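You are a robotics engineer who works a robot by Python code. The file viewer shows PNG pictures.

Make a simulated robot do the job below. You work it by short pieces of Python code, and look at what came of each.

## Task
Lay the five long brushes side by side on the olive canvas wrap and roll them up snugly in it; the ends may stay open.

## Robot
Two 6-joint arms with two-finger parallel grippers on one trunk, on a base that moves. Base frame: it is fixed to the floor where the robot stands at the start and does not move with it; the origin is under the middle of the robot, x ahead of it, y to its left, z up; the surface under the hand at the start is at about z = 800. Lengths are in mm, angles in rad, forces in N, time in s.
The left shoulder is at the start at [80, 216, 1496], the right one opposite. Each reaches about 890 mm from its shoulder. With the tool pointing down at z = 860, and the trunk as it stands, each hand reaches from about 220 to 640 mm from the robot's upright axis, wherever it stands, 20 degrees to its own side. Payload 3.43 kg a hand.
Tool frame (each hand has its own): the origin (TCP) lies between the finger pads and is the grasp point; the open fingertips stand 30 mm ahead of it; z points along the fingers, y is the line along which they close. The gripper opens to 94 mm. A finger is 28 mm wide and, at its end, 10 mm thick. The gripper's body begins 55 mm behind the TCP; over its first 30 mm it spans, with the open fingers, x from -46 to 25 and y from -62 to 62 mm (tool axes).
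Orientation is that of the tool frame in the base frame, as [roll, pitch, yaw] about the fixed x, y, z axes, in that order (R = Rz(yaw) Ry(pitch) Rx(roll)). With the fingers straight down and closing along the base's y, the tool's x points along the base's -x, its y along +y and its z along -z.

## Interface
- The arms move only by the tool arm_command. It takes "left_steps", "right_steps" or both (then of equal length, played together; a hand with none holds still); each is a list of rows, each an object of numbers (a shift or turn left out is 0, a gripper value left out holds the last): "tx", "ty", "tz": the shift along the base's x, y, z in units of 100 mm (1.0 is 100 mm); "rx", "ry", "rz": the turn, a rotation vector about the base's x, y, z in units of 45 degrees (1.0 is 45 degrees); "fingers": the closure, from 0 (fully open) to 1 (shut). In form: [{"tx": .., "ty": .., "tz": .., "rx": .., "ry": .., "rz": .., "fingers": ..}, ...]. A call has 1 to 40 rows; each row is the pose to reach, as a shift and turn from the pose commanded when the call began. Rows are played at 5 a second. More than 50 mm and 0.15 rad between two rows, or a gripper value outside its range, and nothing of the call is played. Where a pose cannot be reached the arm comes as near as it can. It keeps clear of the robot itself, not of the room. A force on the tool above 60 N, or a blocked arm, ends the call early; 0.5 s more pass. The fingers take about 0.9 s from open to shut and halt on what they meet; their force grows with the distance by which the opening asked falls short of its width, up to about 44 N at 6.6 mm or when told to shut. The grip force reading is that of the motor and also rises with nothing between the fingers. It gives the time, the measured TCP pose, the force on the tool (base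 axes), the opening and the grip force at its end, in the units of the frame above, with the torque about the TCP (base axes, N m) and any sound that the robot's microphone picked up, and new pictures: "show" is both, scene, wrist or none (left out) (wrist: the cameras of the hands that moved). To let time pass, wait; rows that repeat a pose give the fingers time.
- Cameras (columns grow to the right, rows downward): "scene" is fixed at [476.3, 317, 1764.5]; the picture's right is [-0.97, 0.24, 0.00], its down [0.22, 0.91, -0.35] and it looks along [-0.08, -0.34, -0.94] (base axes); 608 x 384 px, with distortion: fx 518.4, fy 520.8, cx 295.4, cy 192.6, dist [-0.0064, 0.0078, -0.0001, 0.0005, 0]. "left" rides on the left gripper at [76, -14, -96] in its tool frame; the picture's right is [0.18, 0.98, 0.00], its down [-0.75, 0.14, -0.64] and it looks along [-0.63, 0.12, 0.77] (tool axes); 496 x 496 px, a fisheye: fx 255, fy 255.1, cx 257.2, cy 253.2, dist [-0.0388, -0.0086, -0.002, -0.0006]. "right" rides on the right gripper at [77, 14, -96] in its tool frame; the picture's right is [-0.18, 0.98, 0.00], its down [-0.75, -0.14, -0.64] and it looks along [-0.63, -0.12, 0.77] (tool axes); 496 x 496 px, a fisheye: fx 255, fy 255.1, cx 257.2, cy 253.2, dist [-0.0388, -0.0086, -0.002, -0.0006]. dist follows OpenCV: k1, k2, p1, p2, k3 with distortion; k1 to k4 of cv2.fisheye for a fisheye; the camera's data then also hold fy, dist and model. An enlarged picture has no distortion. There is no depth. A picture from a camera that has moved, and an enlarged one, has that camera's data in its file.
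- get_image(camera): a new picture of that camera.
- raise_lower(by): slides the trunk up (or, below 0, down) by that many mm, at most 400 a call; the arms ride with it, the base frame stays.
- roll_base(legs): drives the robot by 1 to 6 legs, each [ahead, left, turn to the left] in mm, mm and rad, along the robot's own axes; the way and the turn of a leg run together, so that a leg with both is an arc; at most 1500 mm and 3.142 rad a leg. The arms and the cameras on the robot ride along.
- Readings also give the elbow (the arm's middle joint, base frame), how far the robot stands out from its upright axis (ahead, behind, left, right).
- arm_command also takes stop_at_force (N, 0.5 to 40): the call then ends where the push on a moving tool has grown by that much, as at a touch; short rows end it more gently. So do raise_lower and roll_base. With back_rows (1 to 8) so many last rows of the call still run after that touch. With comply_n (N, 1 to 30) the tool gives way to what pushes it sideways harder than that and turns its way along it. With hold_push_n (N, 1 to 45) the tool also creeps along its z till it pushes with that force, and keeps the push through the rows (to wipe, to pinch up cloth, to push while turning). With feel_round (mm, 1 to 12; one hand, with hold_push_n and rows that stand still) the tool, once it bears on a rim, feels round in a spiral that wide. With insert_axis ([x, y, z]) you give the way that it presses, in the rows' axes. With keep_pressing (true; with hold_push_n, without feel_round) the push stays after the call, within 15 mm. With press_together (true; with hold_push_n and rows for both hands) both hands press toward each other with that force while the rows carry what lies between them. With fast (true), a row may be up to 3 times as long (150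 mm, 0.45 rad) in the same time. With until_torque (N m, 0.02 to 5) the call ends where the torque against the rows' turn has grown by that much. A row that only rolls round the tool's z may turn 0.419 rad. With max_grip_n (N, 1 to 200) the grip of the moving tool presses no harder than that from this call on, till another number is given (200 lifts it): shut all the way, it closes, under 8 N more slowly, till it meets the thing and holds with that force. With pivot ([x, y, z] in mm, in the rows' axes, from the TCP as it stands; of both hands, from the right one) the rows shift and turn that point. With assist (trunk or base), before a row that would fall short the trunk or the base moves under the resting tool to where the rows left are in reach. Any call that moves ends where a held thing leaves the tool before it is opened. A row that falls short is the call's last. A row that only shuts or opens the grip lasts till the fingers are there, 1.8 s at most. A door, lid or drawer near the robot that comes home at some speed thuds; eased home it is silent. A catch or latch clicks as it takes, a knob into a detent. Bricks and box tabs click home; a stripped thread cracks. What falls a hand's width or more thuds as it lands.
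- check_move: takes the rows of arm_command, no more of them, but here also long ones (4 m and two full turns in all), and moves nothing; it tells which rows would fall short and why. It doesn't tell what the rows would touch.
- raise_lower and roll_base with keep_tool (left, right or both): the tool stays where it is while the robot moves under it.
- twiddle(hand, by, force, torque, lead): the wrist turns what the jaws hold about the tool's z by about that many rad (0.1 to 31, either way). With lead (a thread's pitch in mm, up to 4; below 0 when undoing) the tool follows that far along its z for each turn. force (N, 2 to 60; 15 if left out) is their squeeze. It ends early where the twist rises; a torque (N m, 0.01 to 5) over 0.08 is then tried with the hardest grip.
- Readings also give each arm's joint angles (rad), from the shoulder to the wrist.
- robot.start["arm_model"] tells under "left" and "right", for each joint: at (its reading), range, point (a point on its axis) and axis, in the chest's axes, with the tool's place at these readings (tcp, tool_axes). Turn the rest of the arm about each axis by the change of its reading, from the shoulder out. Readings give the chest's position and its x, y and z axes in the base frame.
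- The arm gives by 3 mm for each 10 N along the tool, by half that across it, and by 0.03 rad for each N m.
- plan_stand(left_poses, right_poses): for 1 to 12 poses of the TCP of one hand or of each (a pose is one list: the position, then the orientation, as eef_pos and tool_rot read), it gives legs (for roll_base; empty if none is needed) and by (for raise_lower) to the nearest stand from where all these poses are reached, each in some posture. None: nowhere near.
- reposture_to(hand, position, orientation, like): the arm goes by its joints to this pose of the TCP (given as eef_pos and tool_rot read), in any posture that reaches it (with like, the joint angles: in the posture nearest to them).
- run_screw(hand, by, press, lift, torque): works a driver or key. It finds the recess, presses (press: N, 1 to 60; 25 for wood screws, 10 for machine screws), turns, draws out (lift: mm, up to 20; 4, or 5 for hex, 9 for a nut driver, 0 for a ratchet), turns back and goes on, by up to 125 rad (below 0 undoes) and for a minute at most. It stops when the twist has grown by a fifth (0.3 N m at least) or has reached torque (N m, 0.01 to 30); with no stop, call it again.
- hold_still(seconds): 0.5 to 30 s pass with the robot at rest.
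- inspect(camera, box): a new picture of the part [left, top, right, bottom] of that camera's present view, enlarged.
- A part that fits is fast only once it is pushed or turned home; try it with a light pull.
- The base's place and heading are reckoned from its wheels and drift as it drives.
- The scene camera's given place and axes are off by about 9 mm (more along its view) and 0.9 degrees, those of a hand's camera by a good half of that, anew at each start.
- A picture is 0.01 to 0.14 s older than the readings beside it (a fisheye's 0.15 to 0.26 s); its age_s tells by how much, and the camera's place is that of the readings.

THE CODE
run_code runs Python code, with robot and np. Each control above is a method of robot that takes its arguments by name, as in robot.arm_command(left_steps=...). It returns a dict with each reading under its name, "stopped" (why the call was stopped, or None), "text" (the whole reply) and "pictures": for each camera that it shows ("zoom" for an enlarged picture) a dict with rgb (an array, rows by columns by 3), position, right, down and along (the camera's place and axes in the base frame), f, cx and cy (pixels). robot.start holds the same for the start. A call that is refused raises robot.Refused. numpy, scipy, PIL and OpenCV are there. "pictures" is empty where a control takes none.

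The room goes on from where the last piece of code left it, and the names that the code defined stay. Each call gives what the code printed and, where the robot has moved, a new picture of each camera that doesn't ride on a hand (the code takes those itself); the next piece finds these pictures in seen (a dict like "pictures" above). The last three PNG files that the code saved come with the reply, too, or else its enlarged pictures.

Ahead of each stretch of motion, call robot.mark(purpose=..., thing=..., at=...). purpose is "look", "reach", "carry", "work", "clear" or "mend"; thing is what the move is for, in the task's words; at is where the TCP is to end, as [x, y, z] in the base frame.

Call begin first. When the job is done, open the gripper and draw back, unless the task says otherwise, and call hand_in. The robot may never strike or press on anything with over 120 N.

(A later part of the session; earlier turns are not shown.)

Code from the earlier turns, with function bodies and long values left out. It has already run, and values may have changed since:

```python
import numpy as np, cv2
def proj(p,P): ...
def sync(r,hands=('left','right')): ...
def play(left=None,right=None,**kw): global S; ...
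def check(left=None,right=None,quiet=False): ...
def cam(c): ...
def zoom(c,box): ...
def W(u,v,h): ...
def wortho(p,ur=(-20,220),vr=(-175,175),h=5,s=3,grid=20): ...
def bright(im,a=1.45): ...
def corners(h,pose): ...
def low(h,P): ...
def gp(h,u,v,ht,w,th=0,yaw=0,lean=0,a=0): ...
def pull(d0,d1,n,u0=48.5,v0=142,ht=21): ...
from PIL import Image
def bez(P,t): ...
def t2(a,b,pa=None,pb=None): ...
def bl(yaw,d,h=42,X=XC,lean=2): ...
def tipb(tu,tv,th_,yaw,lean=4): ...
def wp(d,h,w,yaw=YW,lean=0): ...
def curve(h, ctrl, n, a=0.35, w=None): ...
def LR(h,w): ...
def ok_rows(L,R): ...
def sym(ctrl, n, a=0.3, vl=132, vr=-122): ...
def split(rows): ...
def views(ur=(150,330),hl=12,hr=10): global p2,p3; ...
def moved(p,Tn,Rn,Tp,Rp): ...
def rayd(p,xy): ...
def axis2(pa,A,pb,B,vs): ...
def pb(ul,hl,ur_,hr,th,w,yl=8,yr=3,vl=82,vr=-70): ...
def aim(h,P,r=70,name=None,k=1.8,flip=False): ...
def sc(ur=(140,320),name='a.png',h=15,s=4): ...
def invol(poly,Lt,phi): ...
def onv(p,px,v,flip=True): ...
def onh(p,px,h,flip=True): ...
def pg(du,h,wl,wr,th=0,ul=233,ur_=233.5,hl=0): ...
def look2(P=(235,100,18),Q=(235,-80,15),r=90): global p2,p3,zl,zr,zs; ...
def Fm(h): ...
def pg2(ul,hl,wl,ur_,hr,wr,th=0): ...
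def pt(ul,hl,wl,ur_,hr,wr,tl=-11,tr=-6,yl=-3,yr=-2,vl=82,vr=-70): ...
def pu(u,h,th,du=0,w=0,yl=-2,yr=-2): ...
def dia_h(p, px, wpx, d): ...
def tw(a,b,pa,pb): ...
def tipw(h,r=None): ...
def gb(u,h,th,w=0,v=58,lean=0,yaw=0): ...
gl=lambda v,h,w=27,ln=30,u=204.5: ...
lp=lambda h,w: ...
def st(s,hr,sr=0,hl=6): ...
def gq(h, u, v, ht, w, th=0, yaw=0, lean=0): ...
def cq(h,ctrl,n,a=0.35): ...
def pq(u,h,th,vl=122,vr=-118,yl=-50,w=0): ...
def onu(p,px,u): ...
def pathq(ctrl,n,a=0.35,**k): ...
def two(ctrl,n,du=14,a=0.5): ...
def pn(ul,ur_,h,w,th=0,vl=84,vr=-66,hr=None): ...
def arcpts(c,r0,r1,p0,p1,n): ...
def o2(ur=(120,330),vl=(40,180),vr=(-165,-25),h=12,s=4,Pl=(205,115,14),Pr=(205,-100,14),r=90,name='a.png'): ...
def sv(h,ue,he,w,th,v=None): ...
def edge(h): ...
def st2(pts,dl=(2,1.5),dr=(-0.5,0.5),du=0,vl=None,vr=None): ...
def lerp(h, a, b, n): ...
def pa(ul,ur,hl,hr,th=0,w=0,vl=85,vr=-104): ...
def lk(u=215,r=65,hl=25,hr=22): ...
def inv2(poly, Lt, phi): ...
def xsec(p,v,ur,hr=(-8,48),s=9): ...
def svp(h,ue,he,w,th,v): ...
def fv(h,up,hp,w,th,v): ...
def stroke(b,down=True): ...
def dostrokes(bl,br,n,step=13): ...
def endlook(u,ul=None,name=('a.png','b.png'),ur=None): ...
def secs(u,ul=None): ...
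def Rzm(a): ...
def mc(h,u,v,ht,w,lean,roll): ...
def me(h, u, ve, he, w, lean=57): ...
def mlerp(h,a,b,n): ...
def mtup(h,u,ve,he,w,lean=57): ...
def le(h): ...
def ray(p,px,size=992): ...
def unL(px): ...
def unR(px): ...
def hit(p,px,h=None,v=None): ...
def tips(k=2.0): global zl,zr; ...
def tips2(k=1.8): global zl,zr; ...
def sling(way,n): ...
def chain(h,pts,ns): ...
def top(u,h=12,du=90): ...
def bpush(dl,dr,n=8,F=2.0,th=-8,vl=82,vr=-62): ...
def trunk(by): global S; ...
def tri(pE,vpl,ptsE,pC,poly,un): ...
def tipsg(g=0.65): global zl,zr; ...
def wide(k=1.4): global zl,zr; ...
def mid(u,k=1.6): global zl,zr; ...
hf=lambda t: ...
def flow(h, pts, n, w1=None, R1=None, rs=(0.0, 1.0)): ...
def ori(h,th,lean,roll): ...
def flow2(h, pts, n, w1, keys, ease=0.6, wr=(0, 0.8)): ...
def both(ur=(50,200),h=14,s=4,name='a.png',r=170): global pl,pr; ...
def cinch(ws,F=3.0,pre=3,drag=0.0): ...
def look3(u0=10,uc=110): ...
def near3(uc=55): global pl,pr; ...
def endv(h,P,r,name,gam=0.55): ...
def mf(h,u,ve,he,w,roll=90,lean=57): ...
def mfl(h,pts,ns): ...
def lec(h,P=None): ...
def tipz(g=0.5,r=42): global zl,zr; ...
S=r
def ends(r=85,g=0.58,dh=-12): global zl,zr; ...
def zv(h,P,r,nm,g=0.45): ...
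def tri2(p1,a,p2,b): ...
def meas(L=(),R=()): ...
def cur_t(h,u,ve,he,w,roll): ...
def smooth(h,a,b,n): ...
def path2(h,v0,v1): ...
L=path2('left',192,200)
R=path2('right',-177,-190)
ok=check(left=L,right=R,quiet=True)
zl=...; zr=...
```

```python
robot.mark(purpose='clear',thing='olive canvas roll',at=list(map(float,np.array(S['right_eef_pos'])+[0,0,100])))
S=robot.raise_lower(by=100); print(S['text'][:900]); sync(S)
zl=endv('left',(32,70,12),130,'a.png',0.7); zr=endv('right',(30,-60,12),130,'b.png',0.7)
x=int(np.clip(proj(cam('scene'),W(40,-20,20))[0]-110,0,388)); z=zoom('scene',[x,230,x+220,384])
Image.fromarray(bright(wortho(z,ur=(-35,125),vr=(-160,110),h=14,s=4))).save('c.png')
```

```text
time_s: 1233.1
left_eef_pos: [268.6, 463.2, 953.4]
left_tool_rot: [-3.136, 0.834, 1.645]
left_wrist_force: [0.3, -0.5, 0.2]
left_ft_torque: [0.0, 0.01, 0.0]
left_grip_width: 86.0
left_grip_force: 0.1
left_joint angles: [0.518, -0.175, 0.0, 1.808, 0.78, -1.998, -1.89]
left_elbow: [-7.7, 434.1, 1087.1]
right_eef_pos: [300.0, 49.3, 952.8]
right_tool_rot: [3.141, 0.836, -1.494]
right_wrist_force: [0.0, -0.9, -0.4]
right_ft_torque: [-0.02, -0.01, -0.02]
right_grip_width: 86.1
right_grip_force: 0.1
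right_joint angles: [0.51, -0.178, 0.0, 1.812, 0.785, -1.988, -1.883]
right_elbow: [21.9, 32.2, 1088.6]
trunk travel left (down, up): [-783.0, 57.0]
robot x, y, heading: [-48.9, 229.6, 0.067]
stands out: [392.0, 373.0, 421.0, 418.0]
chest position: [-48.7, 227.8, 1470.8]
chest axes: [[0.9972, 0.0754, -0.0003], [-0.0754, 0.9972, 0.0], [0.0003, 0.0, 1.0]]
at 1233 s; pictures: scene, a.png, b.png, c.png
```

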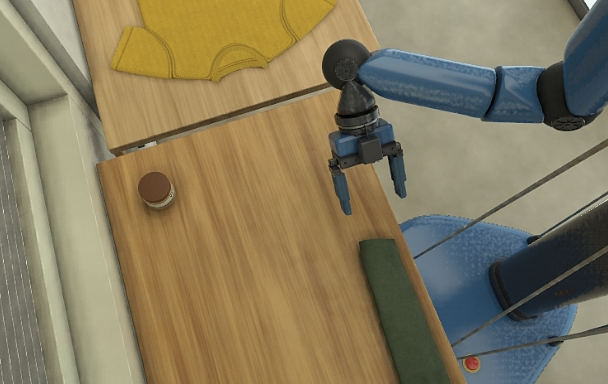

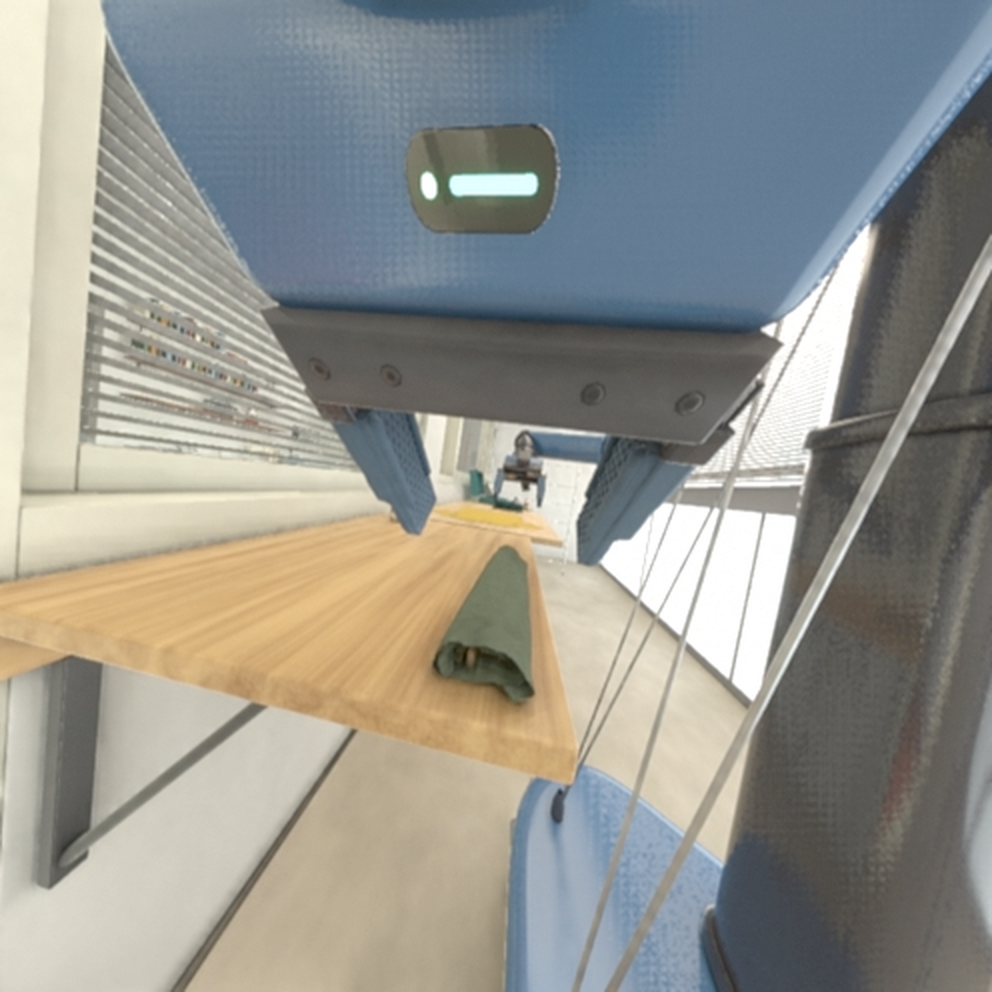

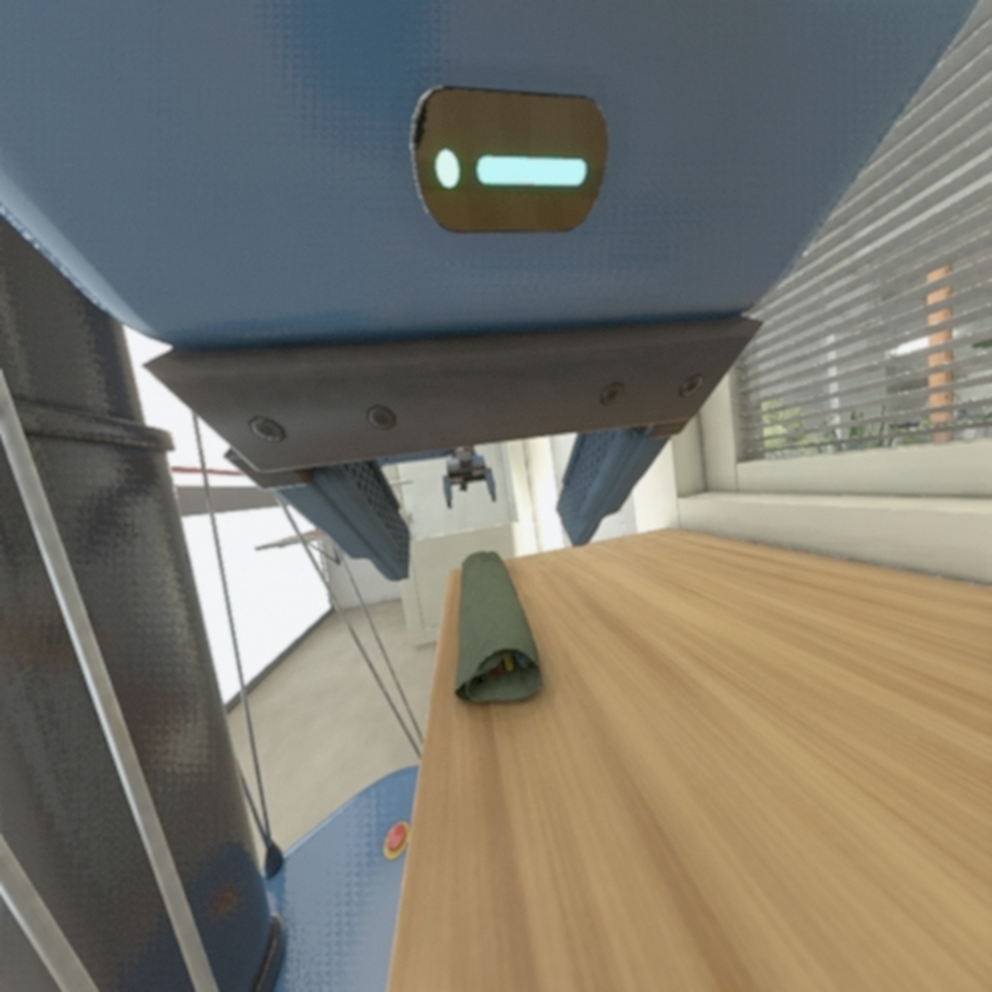

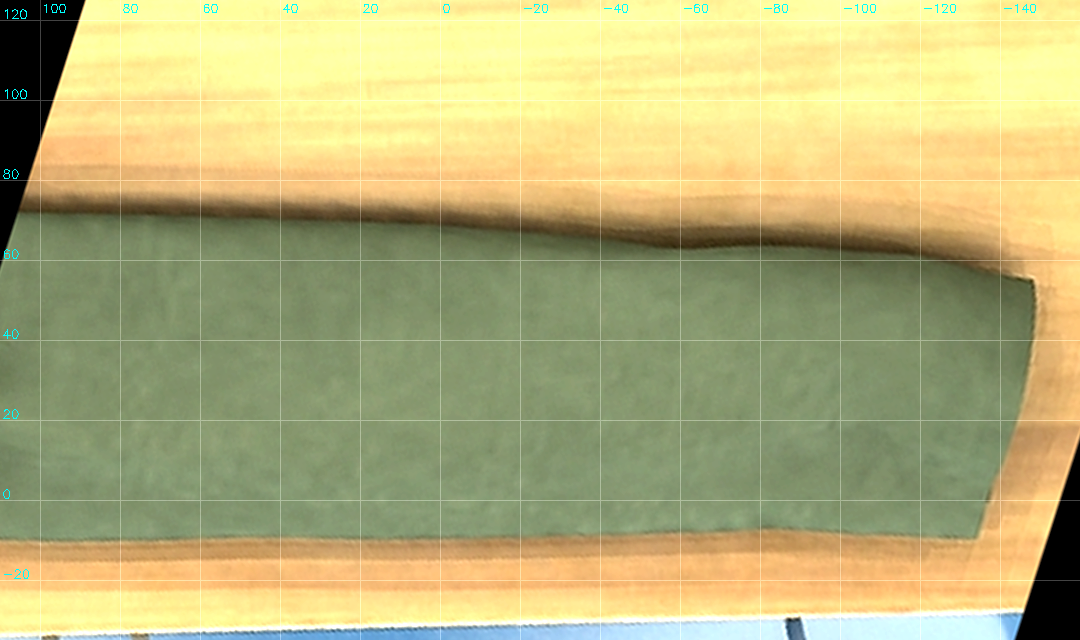

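```python
zl=endv('left',(32,110,12),70,'a.png',0.7); zr=endv('right',(30,-100,12),70,'b.png',0.7)
```

```text
at 1233 s; pictures: a.png, b.png
```

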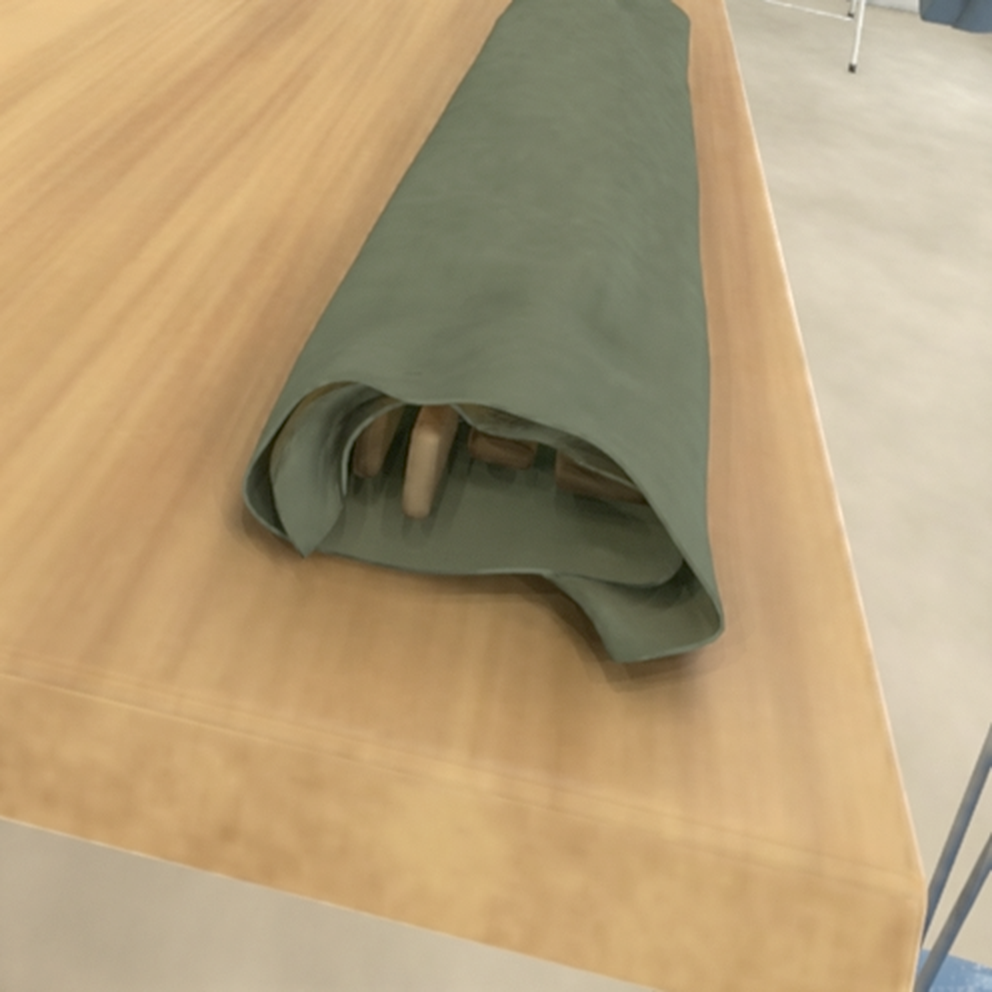

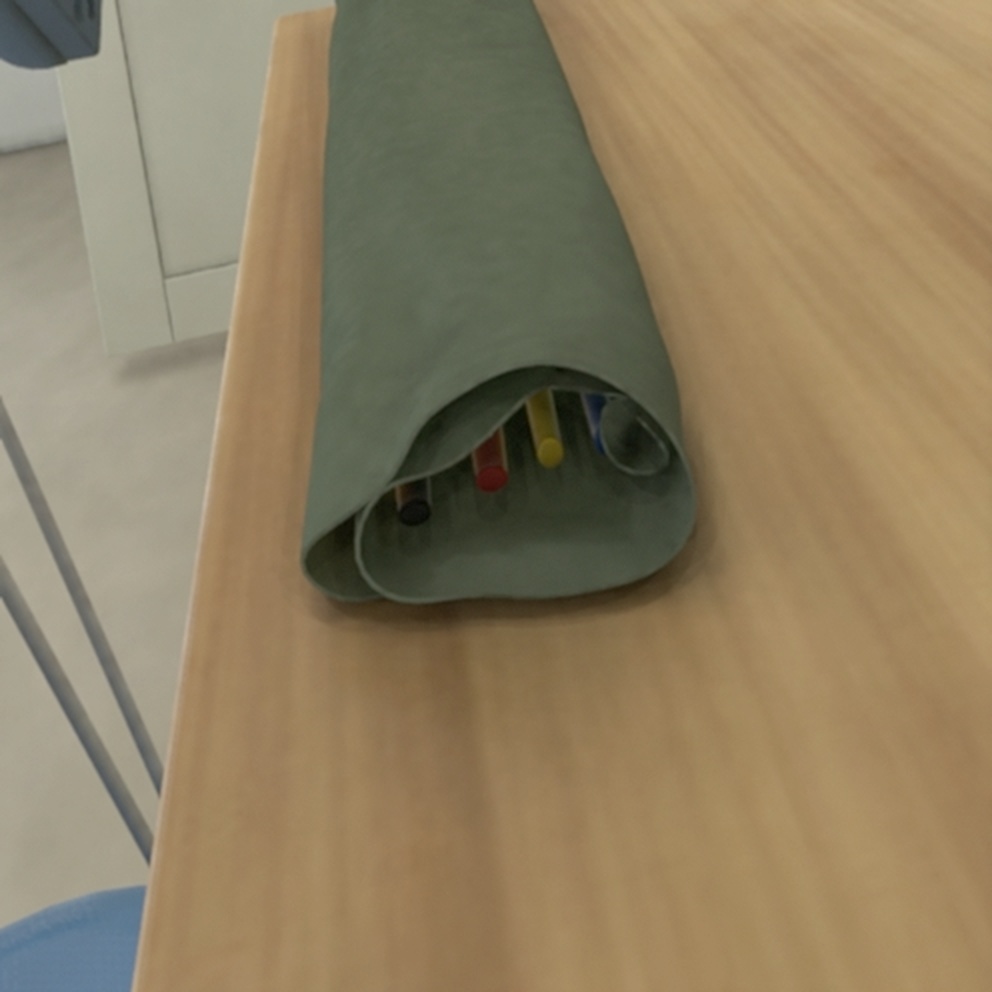

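Request:
hand_in()

```text
Handed in.
```

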